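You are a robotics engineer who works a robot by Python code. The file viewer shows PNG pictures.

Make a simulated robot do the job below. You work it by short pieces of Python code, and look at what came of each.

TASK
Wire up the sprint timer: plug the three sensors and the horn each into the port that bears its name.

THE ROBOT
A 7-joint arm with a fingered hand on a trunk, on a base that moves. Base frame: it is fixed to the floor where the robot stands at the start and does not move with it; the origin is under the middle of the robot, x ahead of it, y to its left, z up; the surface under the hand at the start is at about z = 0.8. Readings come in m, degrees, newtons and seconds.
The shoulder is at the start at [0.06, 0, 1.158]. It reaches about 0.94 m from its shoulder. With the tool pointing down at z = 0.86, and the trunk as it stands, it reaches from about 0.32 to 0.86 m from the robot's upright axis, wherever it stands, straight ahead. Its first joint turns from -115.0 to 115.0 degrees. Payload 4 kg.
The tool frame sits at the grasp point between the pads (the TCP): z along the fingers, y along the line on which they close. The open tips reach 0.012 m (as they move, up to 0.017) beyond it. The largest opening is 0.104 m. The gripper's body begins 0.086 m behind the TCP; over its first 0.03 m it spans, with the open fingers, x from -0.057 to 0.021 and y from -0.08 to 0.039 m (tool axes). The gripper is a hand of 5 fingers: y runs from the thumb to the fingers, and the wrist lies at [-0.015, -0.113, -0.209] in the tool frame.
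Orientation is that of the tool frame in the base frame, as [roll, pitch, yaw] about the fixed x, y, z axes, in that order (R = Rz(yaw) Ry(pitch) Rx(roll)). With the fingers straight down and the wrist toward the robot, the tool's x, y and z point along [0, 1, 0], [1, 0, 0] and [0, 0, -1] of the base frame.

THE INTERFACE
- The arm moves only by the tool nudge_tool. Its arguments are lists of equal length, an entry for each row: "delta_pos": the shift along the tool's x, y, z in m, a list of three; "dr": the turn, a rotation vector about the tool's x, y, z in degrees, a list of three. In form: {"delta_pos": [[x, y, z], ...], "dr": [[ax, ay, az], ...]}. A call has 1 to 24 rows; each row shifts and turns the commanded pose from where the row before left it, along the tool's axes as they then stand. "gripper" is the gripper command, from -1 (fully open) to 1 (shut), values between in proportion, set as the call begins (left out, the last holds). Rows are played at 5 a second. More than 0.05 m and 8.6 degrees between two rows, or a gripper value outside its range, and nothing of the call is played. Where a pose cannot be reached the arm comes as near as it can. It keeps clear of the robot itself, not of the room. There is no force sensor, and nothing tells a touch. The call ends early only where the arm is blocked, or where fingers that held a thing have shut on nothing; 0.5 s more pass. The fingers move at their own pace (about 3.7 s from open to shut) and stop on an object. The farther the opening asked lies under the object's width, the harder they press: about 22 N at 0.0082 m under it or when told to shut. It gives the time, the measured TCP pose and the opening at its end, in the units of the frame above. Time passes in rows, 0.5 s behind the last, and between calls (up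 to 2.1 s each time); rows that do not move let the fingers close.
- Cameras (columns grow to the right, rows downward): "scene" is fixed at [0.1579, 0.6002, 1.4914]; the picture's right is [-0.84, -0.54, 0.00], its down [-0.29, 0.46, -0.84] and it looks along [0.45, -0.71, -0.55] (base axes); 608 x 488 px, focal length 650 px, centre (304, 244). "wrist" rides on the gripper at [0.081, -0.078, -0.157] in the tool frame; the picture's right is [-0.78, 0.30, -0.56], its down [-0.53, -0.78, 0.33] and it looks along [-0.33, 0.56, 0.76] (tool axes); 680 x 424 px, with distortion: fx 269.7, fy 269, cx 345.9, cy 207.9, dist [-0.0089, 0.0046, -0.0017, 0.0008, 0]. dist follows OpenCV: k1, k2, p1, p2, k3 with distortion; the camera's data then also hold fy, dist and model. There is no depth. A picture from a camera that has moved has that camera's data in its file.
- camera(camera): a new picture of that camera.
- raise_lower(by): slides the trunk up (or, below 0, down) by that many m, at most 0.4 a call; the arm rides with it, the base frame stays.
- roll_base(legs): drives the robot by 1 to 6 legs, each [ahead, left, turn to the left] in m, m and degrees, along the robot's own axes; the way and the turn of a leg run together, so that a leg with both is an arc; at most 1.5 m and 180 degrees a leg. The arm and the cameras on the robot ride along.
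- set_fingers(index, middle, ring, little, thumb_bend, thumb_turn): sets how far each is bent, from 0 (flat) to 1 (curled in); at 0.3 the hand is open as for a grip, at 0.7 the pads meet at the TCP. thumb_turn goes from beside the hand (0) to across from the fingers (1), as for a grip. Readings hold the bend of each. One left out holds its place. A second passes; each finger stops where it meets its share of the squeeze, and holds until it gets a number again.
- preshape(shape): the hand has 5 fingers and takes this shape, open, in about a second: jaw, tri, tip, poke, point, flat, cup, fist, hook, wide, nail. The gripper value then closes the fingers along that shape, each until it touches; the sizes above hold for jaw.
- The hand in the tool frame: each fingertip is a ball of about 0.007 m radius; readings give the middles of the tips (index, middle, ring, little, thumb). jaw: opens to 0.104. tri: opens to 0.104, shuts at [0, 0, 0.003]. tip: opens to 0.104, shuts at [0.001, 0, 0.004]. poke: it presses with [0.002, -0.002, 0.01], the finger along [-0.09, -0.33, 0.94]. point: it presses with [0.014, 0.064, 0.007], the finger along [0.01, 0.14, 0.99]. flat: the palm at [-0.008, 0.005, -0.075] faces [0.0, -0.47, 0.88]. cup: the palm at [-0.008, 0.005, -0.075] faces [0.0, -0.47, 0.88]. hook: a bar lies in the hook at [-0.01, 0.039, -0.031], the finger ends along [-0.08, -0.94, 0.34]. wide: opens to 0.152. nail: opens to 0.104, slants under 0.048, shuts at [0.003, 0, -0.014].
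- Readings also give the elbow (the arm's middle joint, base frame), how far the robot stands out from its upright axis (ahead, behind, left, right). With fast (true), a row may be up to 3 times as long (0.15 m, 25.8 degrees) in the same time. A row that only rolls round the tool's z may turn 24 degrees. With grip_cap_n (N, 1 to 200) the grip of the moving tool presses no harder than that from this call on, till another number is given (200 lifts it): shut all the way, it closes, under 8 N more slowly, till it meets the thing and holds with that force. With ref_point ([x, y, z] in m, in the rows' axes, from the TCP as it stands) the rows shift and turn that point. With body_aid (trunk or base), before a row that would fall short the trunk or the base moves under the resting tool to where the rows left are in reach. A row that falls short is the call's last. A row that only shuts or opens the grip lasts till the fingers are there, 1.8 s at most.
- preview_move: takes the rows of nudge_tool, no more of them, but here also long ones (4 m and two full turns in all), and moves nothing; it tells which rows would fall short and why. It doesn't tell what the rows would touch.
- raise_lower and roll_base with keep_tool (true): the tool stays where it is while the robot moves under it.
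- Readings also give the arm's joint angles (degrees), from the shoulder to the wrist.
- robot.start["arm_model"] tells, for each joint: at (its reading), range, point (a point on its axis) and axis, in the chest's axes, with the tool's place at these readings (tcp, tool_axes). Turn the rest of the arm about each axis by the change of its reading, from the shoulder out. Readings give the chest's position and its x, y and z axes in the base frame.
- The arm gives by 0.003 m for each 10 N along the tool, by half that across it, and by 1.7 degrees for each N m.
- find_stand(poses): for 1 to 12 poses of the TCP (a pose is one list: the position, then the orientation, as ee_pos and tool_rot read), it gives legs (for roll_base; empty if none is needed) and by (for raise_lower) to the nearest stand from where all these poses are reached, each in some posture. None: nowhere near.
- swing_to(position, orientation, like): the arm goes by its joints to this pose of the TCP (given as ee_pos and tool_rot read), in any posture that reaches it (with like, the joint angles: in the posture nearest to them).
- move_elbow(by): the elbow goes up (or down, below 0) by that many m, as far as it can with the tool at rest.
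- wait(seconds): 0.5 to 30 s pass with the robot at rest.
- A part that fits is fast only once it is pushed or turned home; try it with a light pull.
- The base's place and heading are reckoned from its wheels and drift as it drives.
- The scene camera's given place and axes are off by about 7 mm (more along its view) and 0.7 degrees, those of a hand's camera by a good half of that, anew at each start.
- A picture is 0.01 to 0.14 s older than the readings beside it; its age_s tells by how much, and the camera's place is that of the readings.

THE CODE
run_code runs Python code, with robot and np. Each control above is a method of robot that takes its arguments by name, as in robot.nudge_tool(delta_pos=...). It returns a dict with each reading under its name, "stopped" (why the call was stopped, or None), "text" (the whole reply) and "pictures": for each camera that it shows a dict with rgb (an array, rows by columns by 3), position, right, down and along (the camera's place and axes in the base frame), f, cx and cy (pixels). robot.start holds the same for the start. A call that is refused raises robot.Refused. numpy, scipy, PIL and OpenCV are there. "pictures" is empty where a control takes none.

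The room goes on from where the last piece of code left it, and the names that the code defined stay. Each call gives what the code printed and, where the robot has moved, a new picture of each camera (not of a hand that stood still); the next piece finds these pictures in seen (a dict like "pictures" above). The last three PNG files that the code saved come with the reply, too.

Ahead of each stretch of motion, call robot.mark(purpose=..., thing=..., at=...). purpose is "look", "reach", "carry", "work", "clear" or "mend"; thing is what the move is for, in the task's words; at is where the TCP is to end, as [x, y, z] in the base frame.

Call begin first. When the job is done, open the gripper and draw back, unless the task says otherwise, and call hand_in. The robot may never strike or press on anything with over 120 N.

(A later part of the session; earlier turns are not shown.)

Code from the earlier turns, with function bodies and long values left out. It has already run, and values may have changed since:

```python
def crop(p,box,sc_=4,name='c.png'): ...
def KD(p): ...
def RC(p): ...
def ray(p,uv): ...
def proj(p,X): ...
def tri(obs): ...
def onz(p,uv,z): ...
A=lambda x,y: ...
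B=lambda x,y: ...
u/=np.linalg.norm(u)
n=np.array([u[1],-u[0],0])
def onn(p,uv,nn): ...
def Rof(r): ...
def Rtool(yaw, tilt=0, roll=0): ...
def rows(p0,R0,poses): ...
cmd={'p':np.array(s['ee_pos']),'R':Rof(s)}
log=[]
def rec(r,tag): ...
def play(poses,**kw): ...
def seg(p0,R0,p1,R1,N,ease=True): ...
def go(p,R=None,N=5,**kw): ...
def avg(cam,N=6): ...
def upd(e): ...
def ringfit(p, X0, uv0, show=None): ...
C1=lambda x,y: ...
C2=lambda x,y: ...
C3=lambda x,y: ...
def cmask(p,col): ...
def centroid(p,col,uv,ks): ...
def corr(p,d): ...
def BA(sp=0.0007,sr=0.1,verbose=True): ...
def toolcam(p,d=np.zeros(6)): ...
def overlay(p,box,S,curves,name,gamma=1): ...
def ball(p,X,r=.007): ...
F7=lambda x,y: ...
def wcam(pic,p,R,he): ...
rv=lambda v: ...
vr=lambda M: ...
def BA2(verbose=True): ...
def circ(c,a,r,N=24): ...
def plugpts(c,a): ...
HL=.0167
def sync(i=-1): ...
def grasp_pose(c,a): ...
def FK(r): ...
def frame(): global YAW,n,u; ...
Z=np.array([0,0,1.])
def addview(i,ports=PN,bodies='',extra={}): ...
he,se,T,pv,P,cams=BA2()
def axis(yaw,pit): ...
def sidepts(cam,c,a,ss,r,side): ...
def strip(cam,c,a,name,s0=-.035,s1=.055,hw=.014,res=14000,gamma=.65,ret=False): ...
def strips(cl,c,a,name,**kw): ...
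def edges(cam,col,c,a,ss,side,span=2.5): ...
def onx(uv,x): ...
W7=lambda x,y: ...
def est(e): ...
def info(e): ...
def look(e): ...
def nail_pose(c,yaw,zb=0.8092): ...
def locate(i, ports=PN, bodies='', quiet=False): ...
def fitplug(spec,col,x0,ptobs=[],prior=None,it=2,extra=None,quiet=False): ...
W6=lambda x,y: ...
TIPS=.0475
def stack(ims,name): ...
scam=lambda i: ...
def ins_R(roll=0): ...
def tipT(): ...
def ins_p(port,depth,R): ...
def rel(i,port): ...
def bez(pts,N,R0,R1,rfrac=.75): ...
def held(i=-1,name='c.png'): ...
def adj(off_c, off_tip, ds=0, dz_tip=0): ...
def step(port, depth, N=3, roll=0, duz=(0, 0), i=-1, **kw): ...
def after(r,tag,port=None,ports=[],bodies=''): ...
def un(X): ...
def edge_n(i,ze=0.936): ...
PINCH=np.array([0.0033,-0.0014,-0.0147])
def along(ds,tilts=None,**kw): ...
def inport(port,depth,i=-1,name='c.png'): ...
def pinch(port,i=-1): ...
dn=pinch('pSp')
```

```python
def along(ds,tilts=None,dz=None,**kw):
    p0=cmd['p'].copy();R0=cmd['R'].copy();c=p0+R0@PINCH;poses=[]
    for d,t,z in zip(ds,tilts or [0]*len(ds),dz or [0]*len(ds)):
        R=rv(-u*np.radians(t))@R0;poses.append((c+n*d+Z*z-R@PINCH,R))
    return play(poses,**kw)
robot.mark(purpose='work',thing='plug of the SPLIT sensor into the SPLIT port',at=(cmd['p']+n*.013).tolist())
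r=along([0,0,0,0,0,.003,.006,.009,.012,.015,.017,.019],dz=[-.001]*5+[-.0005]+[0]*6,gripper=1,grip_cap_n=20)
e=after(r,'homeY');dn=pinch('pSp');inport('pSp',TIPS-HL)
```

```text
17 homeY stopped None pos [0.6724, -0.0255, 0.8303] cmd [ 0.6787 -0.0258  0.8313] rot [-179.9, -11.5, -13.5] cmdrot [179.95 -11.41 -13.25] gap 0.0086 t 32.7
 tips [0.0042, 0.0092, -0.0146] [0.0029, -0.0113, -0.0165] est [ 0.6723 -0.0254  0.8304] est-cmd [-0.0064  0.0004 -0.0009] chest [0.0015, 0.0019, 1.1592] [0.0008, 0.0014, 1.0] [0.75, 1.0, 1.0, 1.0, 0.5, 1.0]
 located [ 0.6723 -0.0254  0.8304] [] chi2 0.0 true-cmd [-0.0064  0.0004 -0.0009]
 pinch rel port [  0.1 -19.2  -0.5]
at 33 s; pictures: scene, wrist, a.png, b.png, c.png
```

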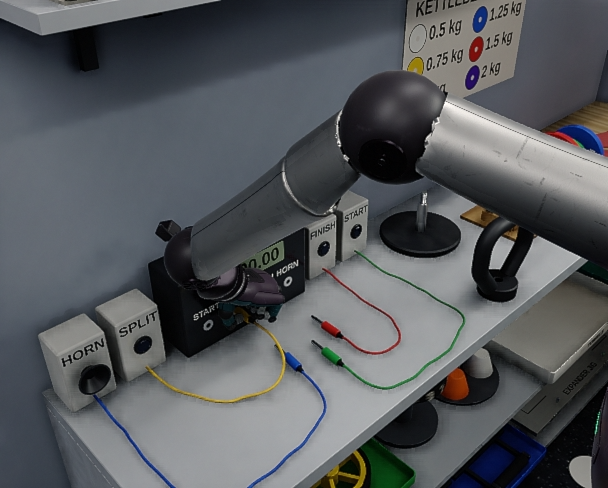

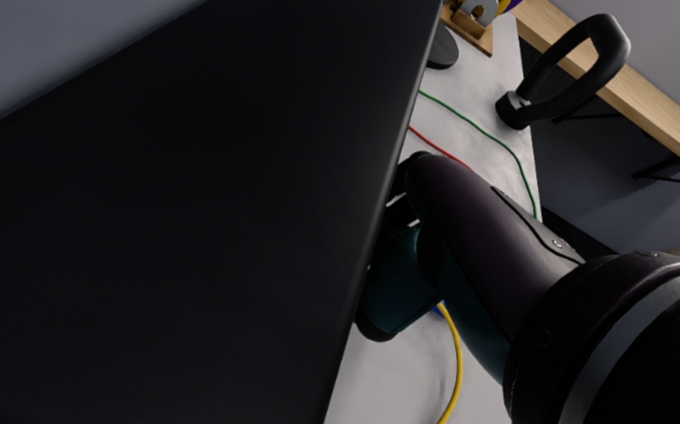

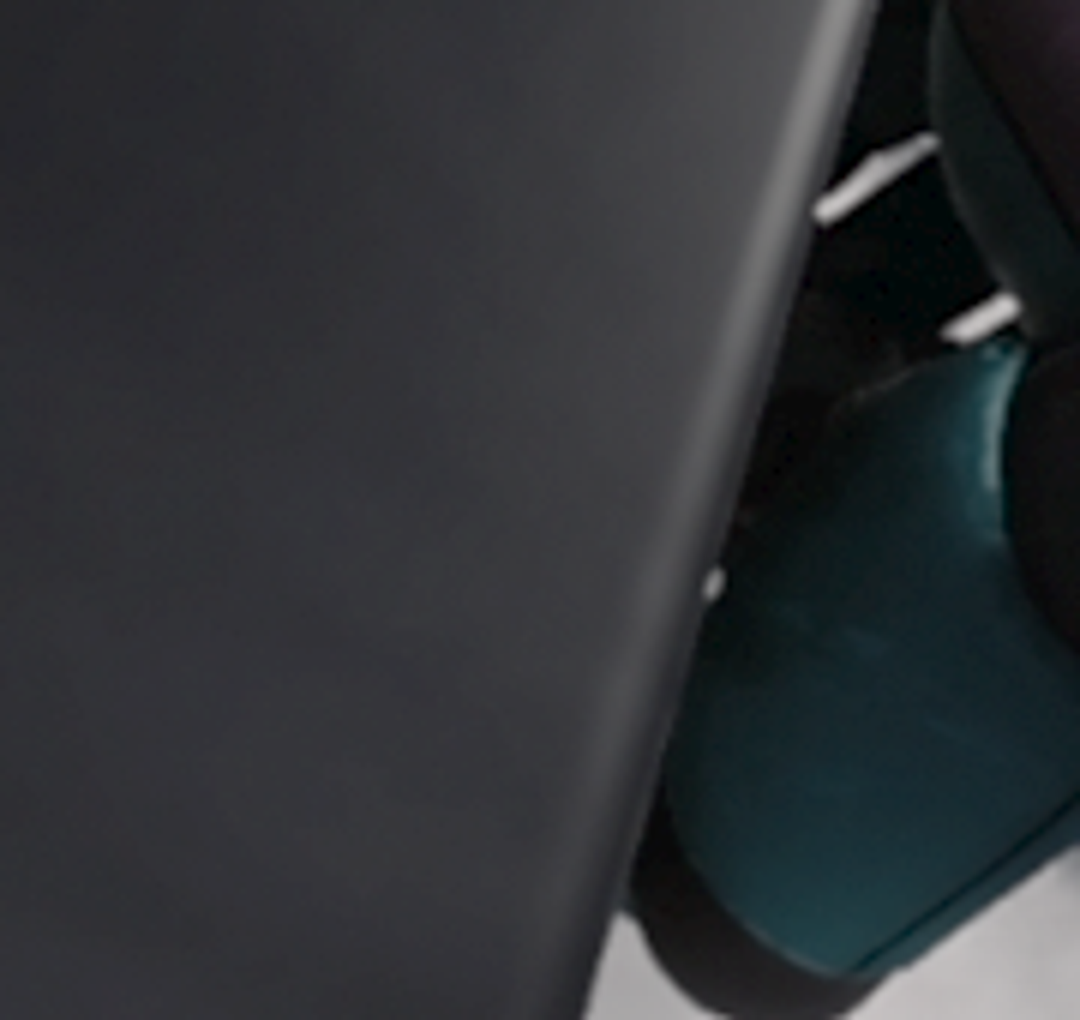

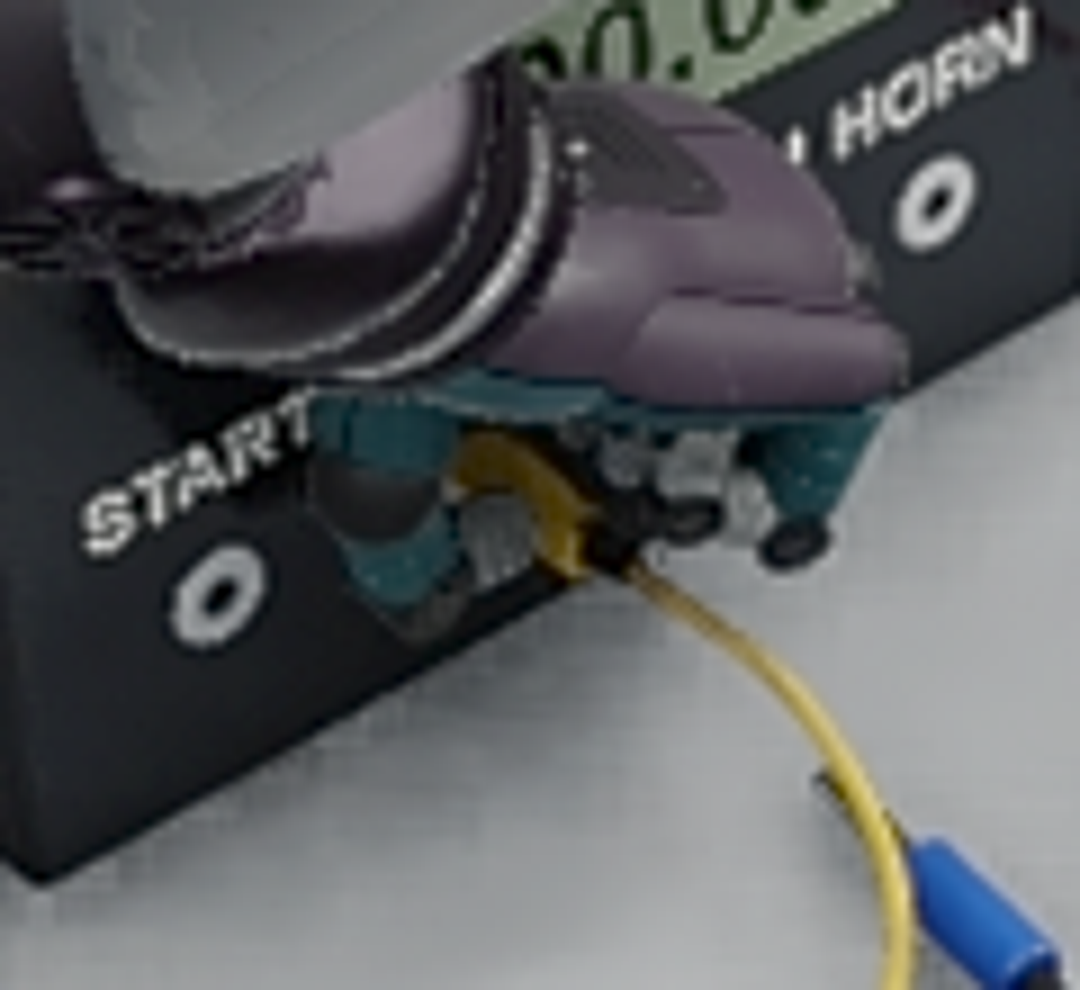

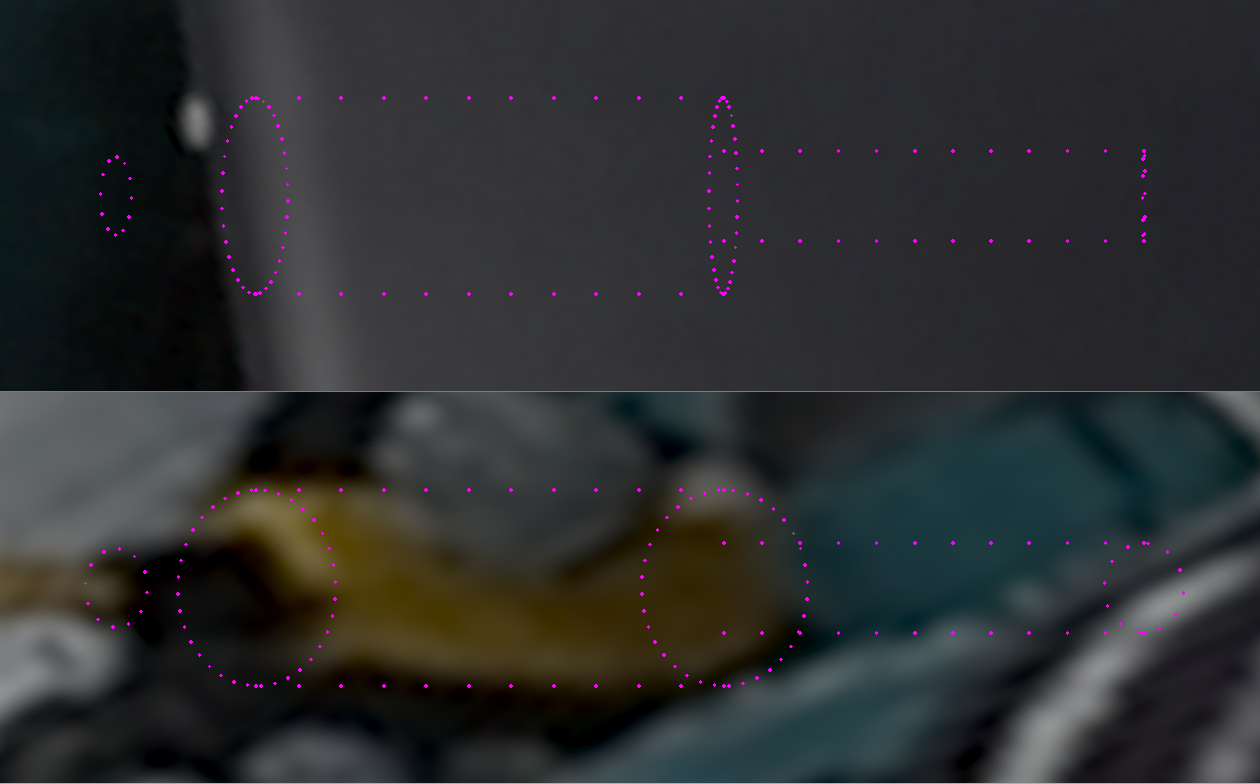

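```python
r=along([.0015,.003])
e=after(r,'homeY2');dn=pinch('pSp')
def cmpport(port,idx,name='c.png'):
    c=P[port]-n*HL;stack([strip(scam(i%len(log)),c,n,None,ret=True) for i in idx],name)
cmpport('pSp',[-2,-1]);edge_n(17);edge_n(18)
```

```text
18 homeY2 stopped None pos [0.6729, -0.0255, 0.8291] cmd [ 0.6816 -0.0265  0.8313] rot [-179.9, -11.5, -13.6] cmdrot [179.95 -11.41 -13.25] gap 0.0086 t 33.5
 tips [0.004, 0.0092, -0.0137] [0.0014, -0.0117, -0.0161] est [ 0.6731 -0.0254  0.8296] est-cmd [-0.0085  0.0011 -0.0018] chest [0.0011, 0.0018, 1.1592] [0.0004, 0.0014, 1.0] [0.75, 1.0, 1.0, 1.0, 0.5, 1.0]
 located [ 0.6731 -0.0254  0.8296] [] chi2 0.0 true-cmd [-0.0085  0.0011 -0.0018]
 pinch rel port [  0.3 -18.4  -1.3]
17 cam [0.0244 0.0254 1.0015] [[-12.1, 97.6], [-88.2, 2.1], [-59.9, 2.3], [-64.8, -37.2], [-40.3, -66.1], [13.1, -0.6], [25.4, -0.5]]
18 cam [0.0246 0.0262 1.0006] [[-11.8, 97.4], [-87.4, 2.2], [-59.4, 2.4], [-63.3, -35.7], [-39.2, -64.3], [13.1, -0.5], [25.3, -0.4]]
at 33 s; pictures: scene, wrist, a.png, b.png, c.png
```

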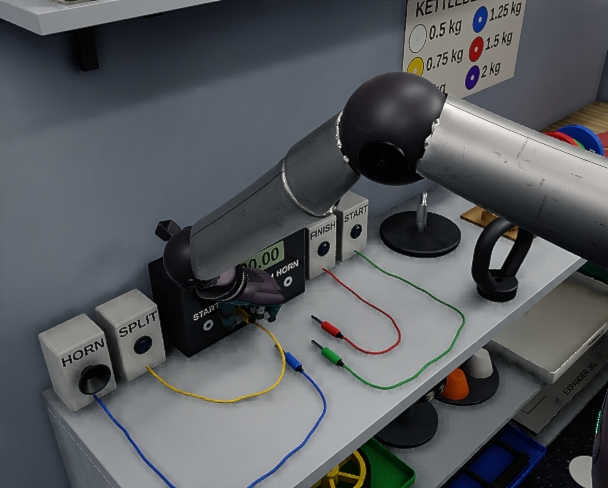

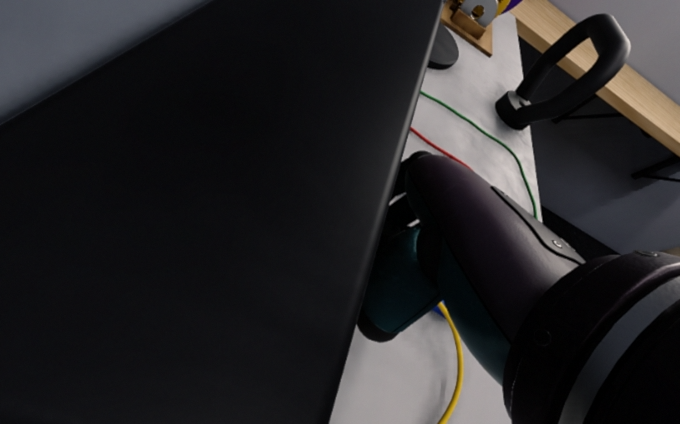

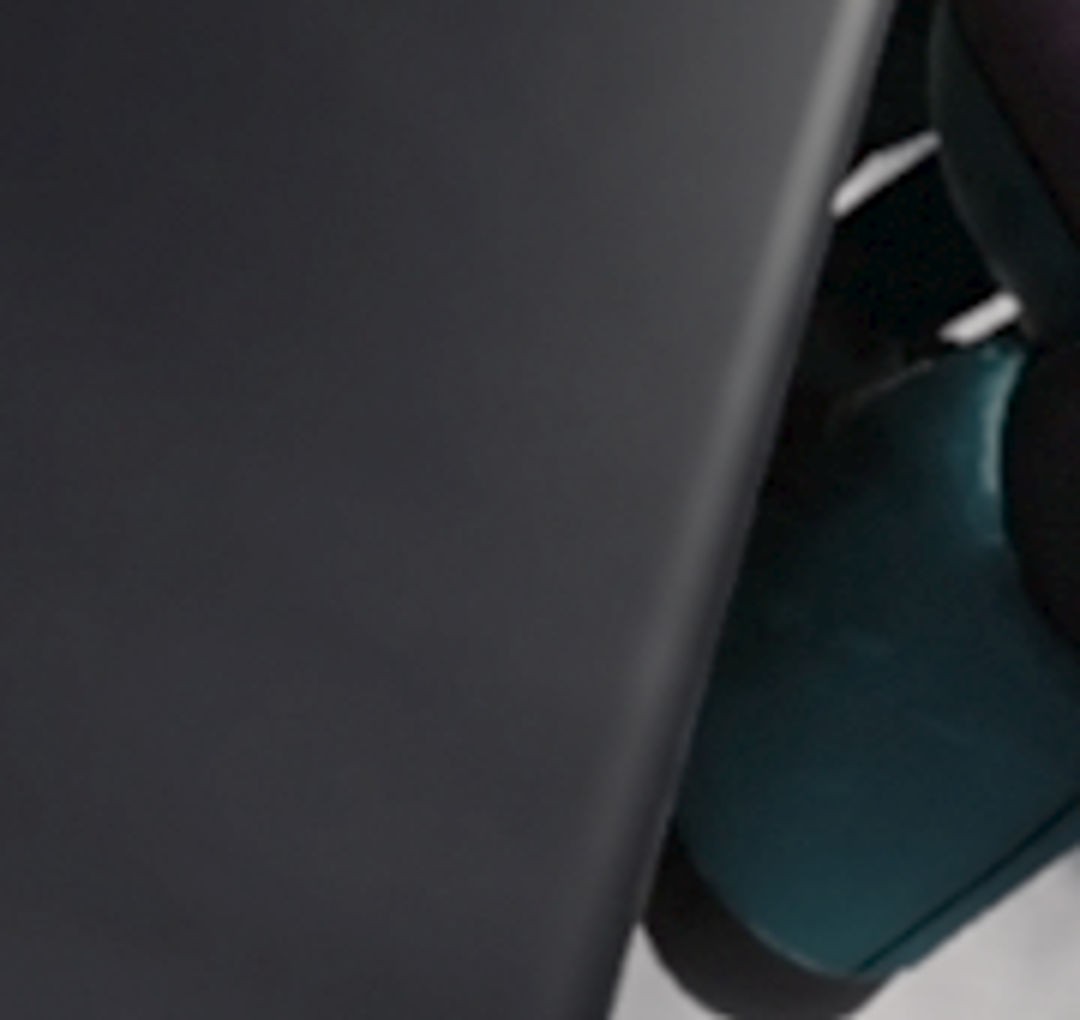

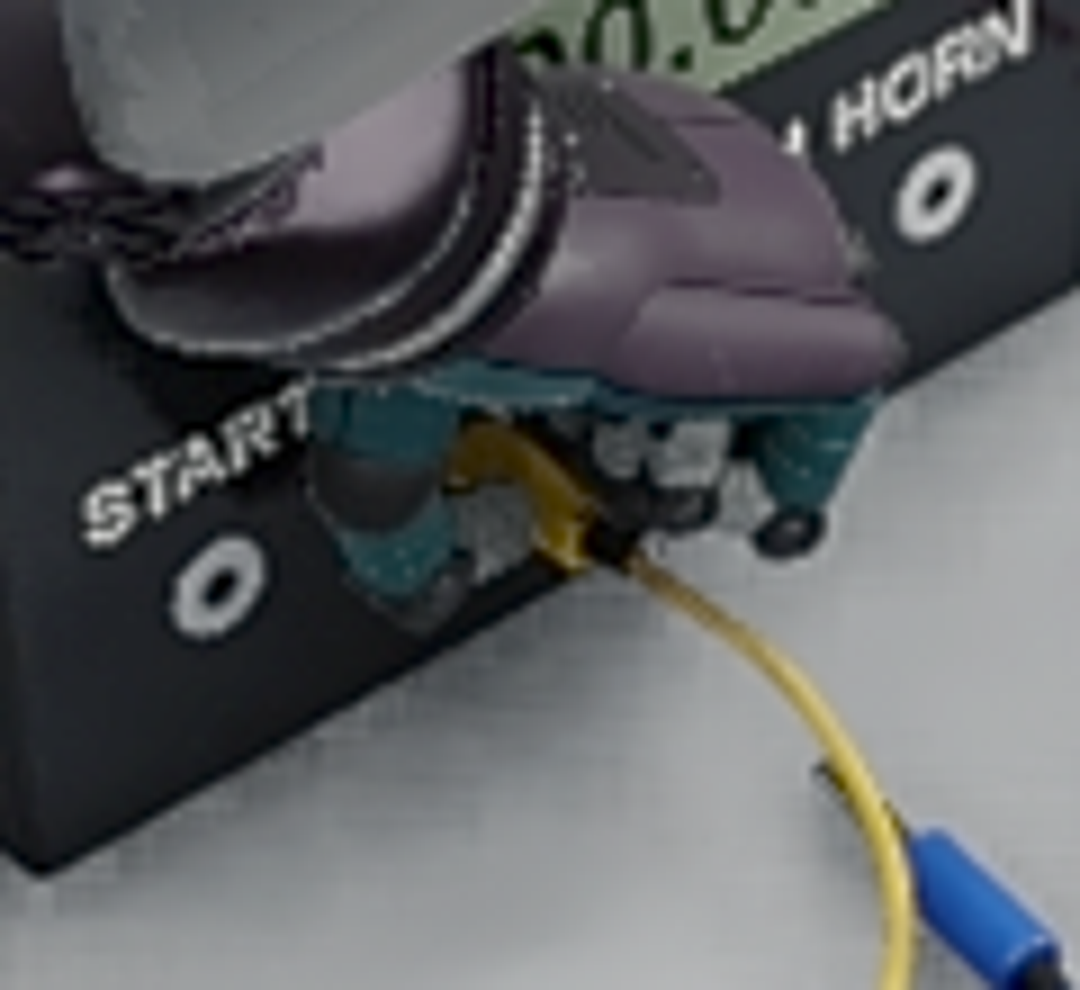

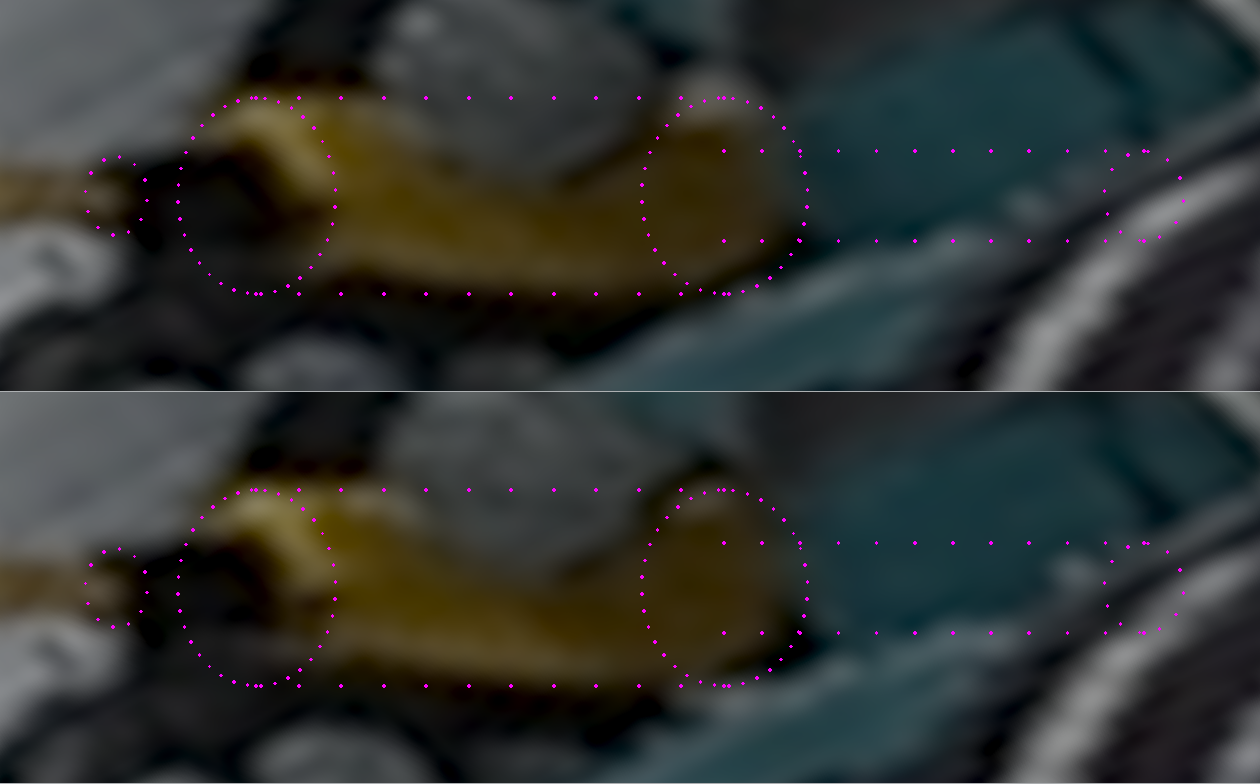

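```python
robot.mark(purpose='work',thing='light pull on the SPLIT plug',at=(cmd['p']-n*.012).tolist())
r=along([-.004,-.007])
r=along([-.001,-.003,-.005],grip_cap_n=3)
e=after(r,'pullY');dn=pinch('pSp');cmpport('pSp',[-2,-1])
```

```text
19 pullY stopped None pos [0.6701, -0.0235, 0.8304] cmd [ 0.67   -0.0236  0.8313] rot [-179.8, -11.6, -13.3] cmdrot [179.95 -11.41 -13.25] gap 0.0086 t 35.3
 tips [0.0037, 0.0107, -0.0137] [0.0042, -0.0136, -0.0149] est [ 0.6702 -0.024   0.8309] est-cmd [ 0.0002 -0.0004 -0.0005] chest [0.0023, 0.0027, 1.1589] [0.0024, 0.0009, 1.0] [0.74, 1.0, 1.0, 1.0, 0.5, 1.0]
 located [ 0.6702 -0.024   0.8309] [] chi2 0.0 true-cmd [ 0.0002 -0.0004 -0.0005]
 pinch rel port [  1.  -21.6  -0. ]
at 35 s; pictures: scene, wrist, a.png, b.png, c.png
```

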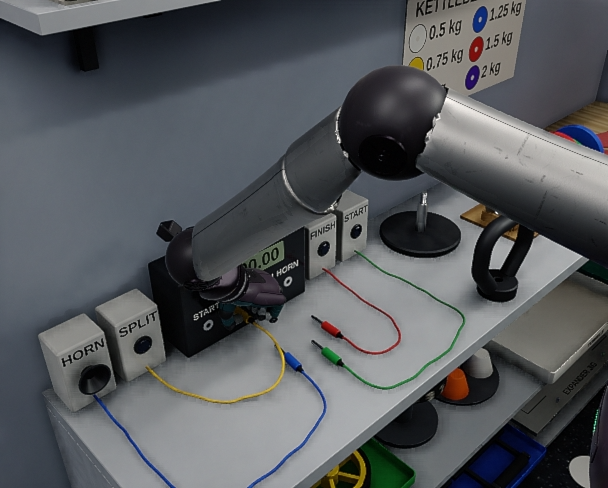

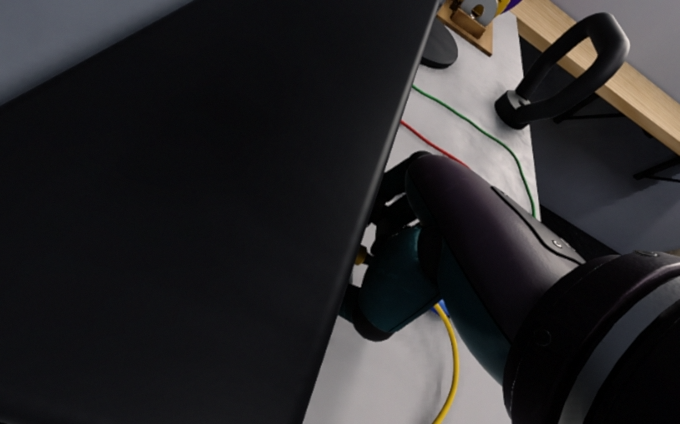

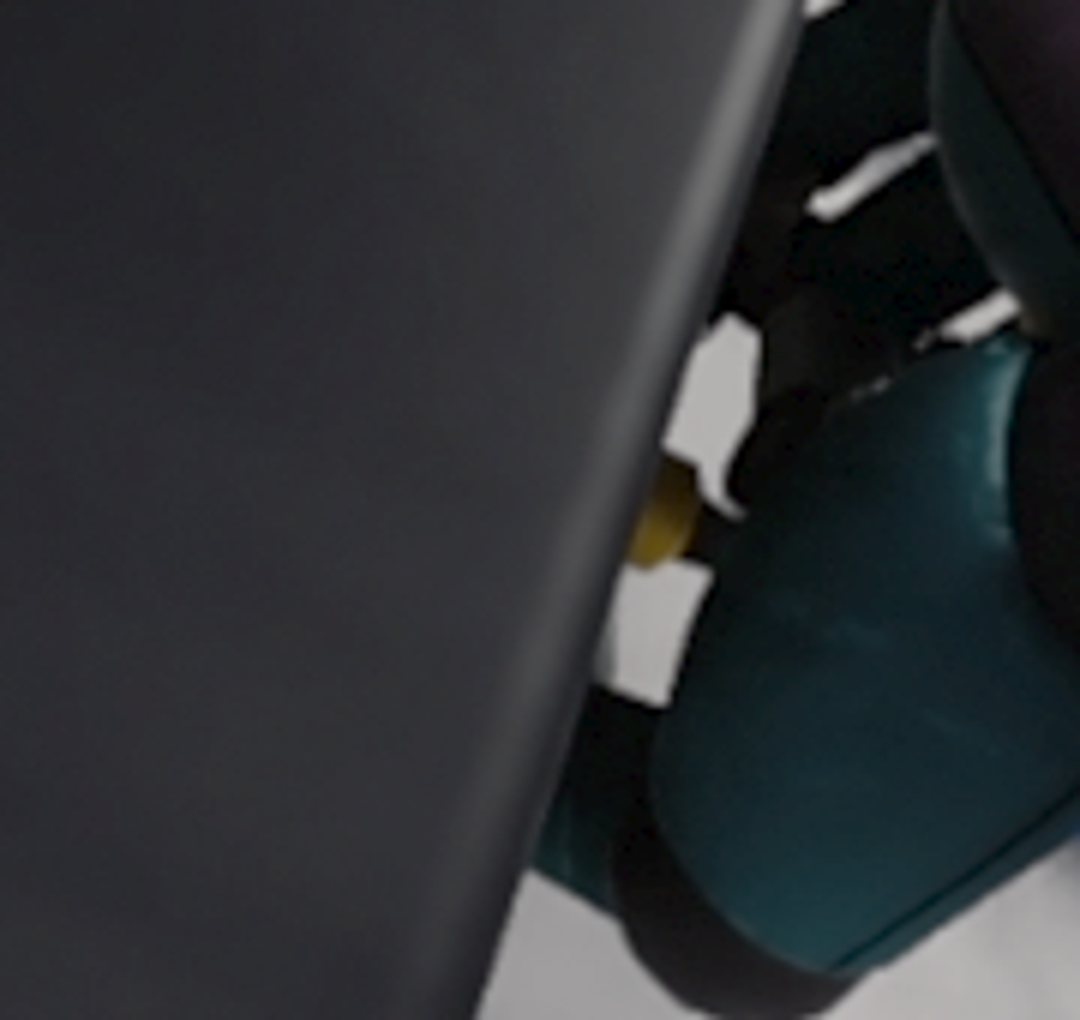

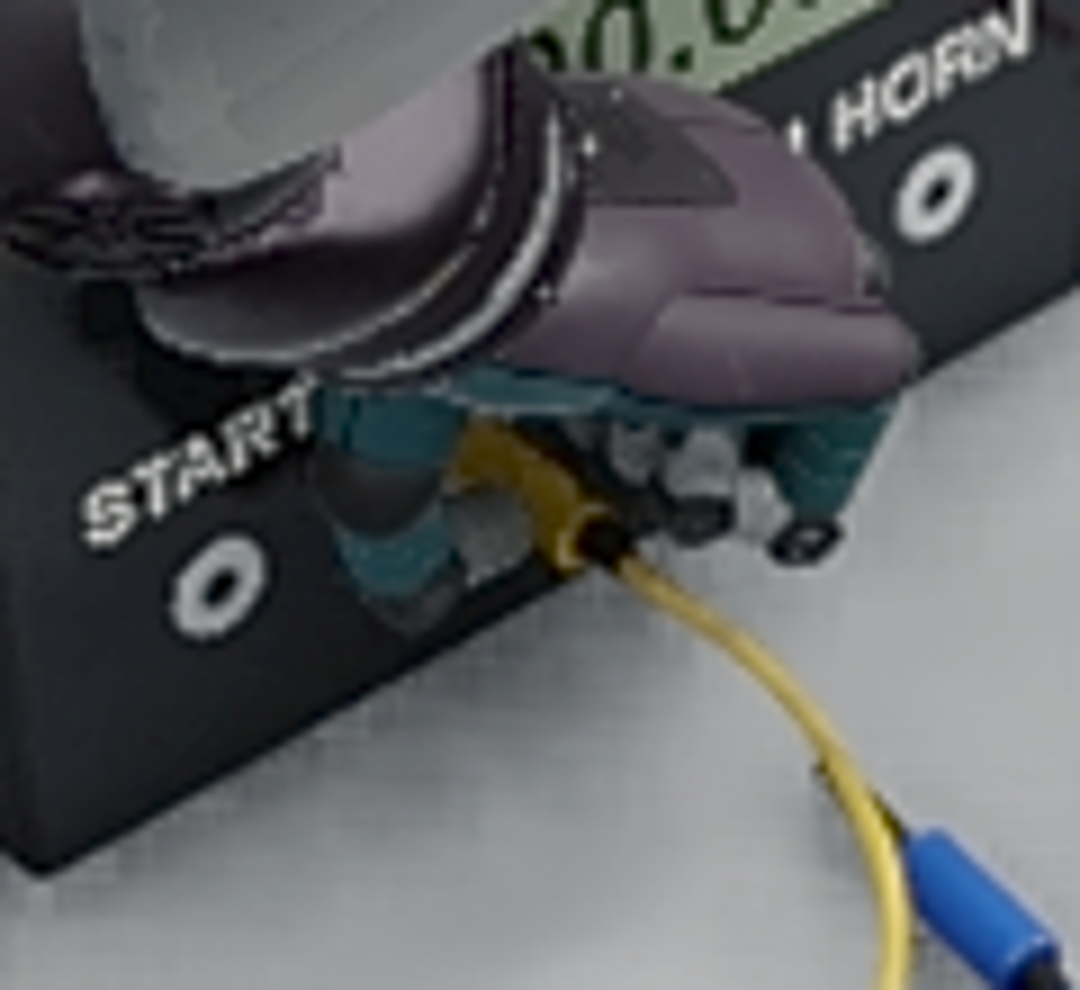

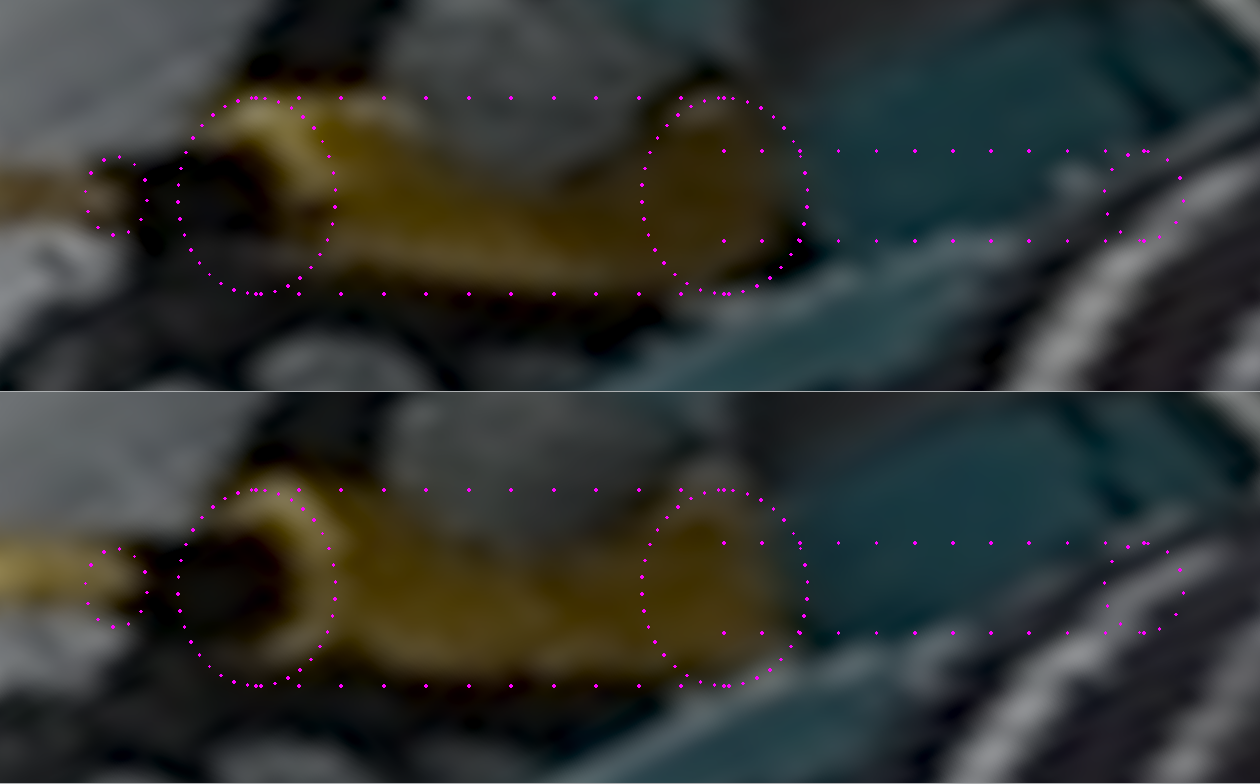

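```python
def nail_pose(c,yaw,zb=0.8075):
    R=Rtool(yaw,8,0);q=np.array(c)-0.003*axis(yaw,0);q[2]=zb;return q-R@np.array([0.0033,-0.001,-0.0147]),R
yawof=lambda c:np.degrees(np.arctan2(*(P[c+'tip']-P[c+'end'])[[1,0]]))
def leave_to(gp,gR,thing,nxt,N=6,g=0.55):
    c0=cmd['p'].copy();R0=cmd['R'].copy();up=c0+Z*.028-n*.02
    robot.mark(purpose='clear',thing=thing,at=up.tolist())
    play([(c0,R0),(c0,R0),(c0+Z*.006-n*.002,R0),(c0+Z*.018-n*.009,R0),(up,R0)],gripper=g)
    robot.mark(purpose='reach',thing=nxt,at=gp.tolist())
    hv=gp+Z*.028;mid=hv.copy();mid[2]=up[2]+.012
    return play(bez([up,mid,hv],N,R0,gR))
gp,gR=nail_pose(P['gbody'],yawof('g'));print(gp)
r=leave_to(gp,gR,'plug of the SPLIT sensor','plug of the START sensor')
e=after(r,'hoverG',None,['pS','pF','pH'])
stack([strip(cams[len(log)-1],P['gbody'],axis(yawof('g'),0),None,ret=True)]+[strip(c,P['pSp']-n*HL,n,None,ret=True) for c in (cams[len(log)-1],scam(len(log)-1))],'c.png')
```

```text
[ 0.5252 -0.051   0.7925]
20 hoverG stopped None pos [0.5203, -0.0512, 0.8203] cmd [ 0.5252 -0.051   0.8205] rot [-179.9, -8.2, -18.5] cmdrot [180.    -8.   -18.61] gap 0.0226 t 39.0
 tips [0.002, 0.0191, -0.0127] [0.0022, -0.0188, -0.0149] est [ 0.5206 -0.051   0.8195] est-cmd [-0.0046  0.     -0.001 ] chest [0.0022, 0.0014, 1.1585] [0.0019, 0.0011, 1.0] [0.71, 0.93, 0.95, 0.97, 0.5, 1.0]
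 located [ 0.521  -0.0512  0.8199] ['pF', 'pH'] chi2 2.4 true-cmd [-0.0042 -0.0001 -0.0006]
at 39 s; pictures: scene, wrist, a.png, b.png, c.png
```

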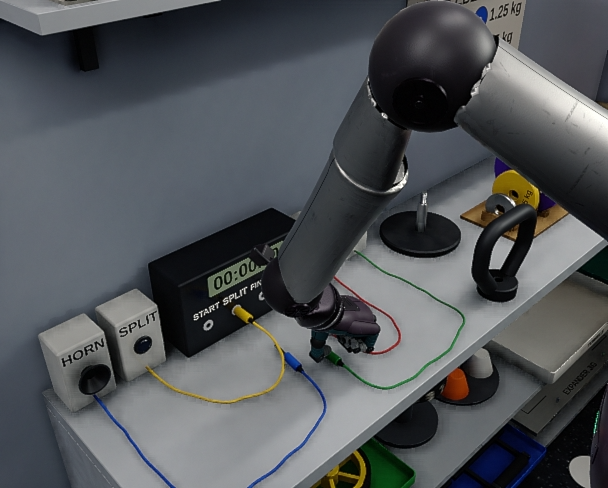

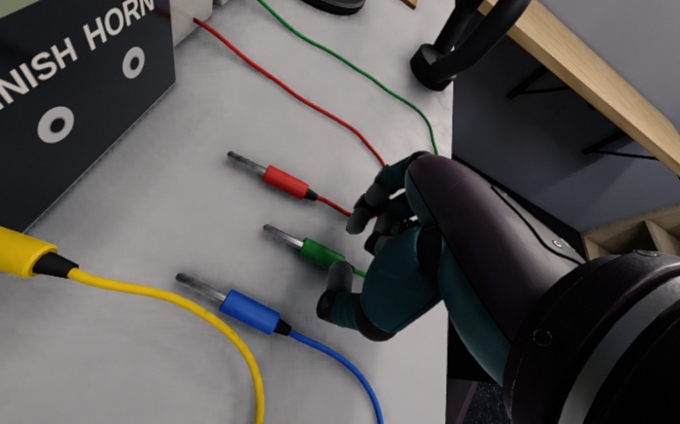

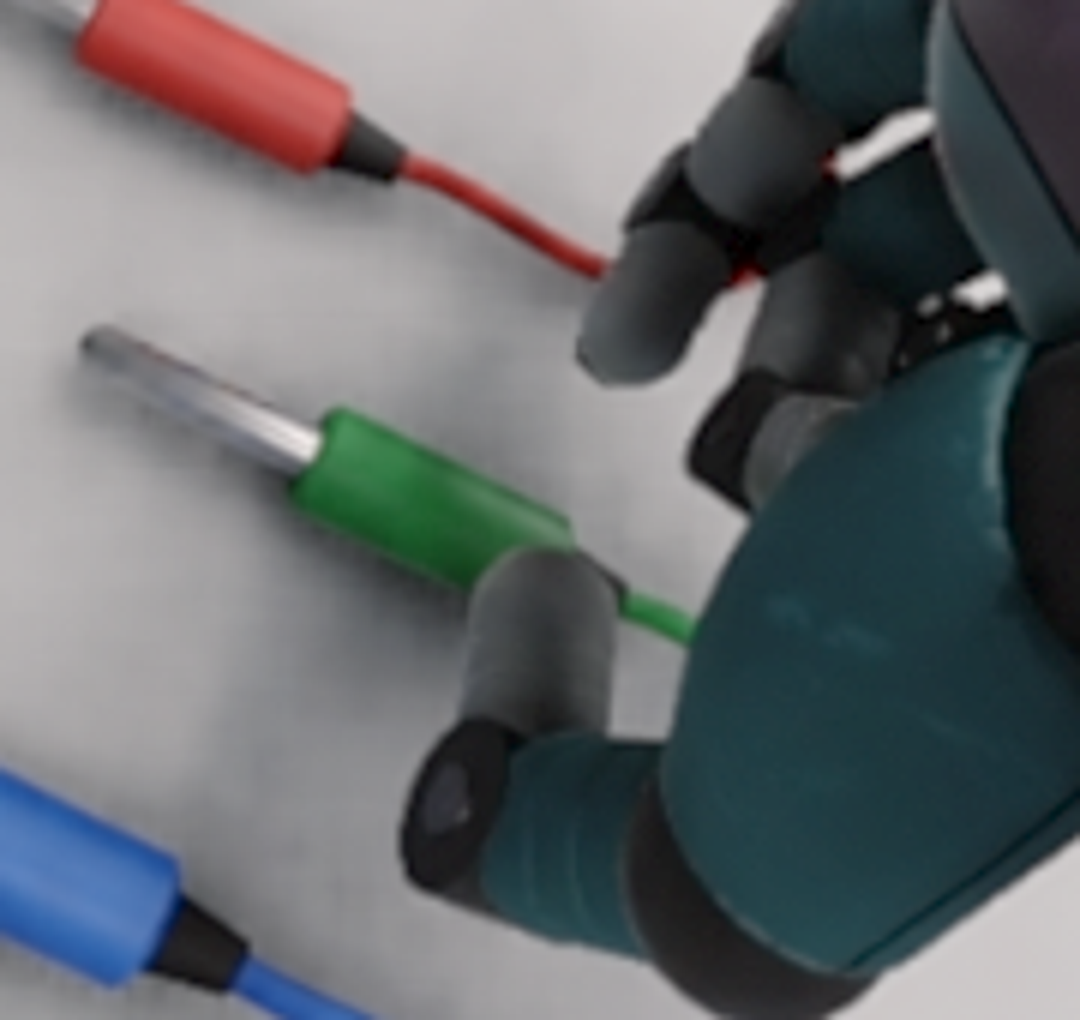

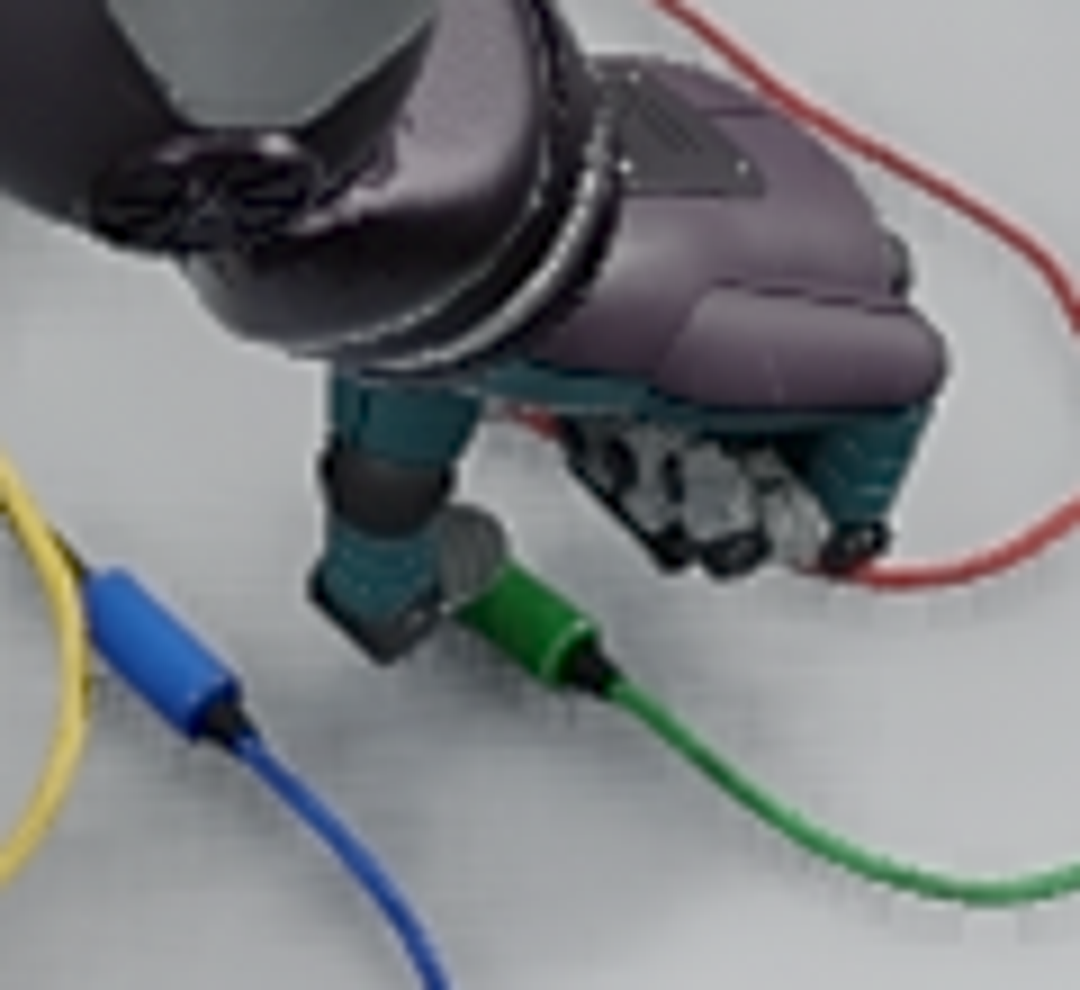

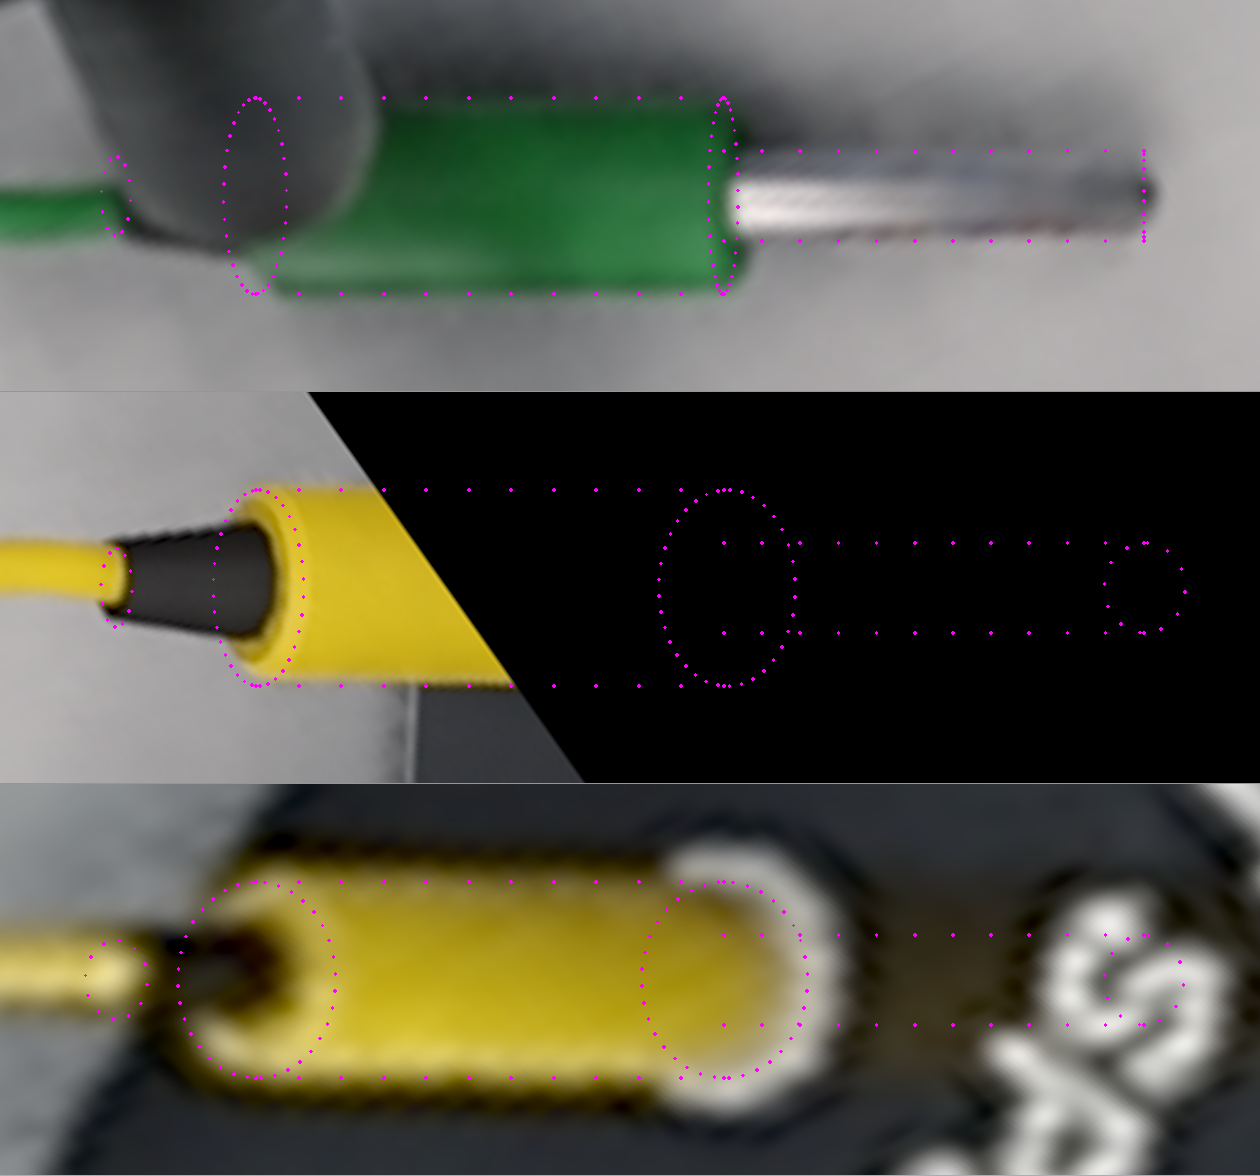

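```python
off=np.array([-0.003,-0.0002,-0.0008]);gq=gp-off+axis(yawof('g'),0)*.0005
r=play([(gq+Z*h,gR) for h in (.019,.010,.004,0)]);e=after(r,'atG',None,['pF','pH'],'r')
def tipsrel(c,yaw,i=-1):
    i%=len(log);p,R=pv[i];a=axis(yaw,0);l=np.cross(Z,a)
    for k in (0,4):
        X=p+R@np.array(log[i]['r']['fingertips'][k]);d=X-c;print('  finger',k,'along,left mm',round(d@a*1e3,1),round(d@l*1e3,1),'z',X[2].round(4))
tipsrel(P['gbody'],yawof('g'))
```

```text
21 atG stopped None pos [0.5257, -0.049, 0.7933] cmd [ 0.5287 -0.051   0.7933] rot [-179.9, -8.2, -18.5] cmdrot [180.    -8.   -18.61] gap 0.0226 t 40.0
 tips [0.0016, 0.0191, -0.0131] [0.0022, -0.0188, -0.0149] est [ 0.5255 -0.05    0.7932] est-cmd [-0.0032  0.001  -0.0001] chest [0.0022, 0.0014, 1.1581] [0.0018, 0.0011, 1.0] [0.71, 0.93, 0.95, 0.97, 0.5, 1.0]
 located [ 0.5256 -0.0503  0.7935] ['pF', 'pH', 'rbody'] chi2 5.2 true-cmd [-0.003   0.0007  0.0002]
  finger 0 along,left mm -4.3 -19.3 z 0.8067
  finger 4 along,left mm -4.1 18.6 z 0.8086
at 40 s; pictures: scene, wrist, a.png, b.png
```

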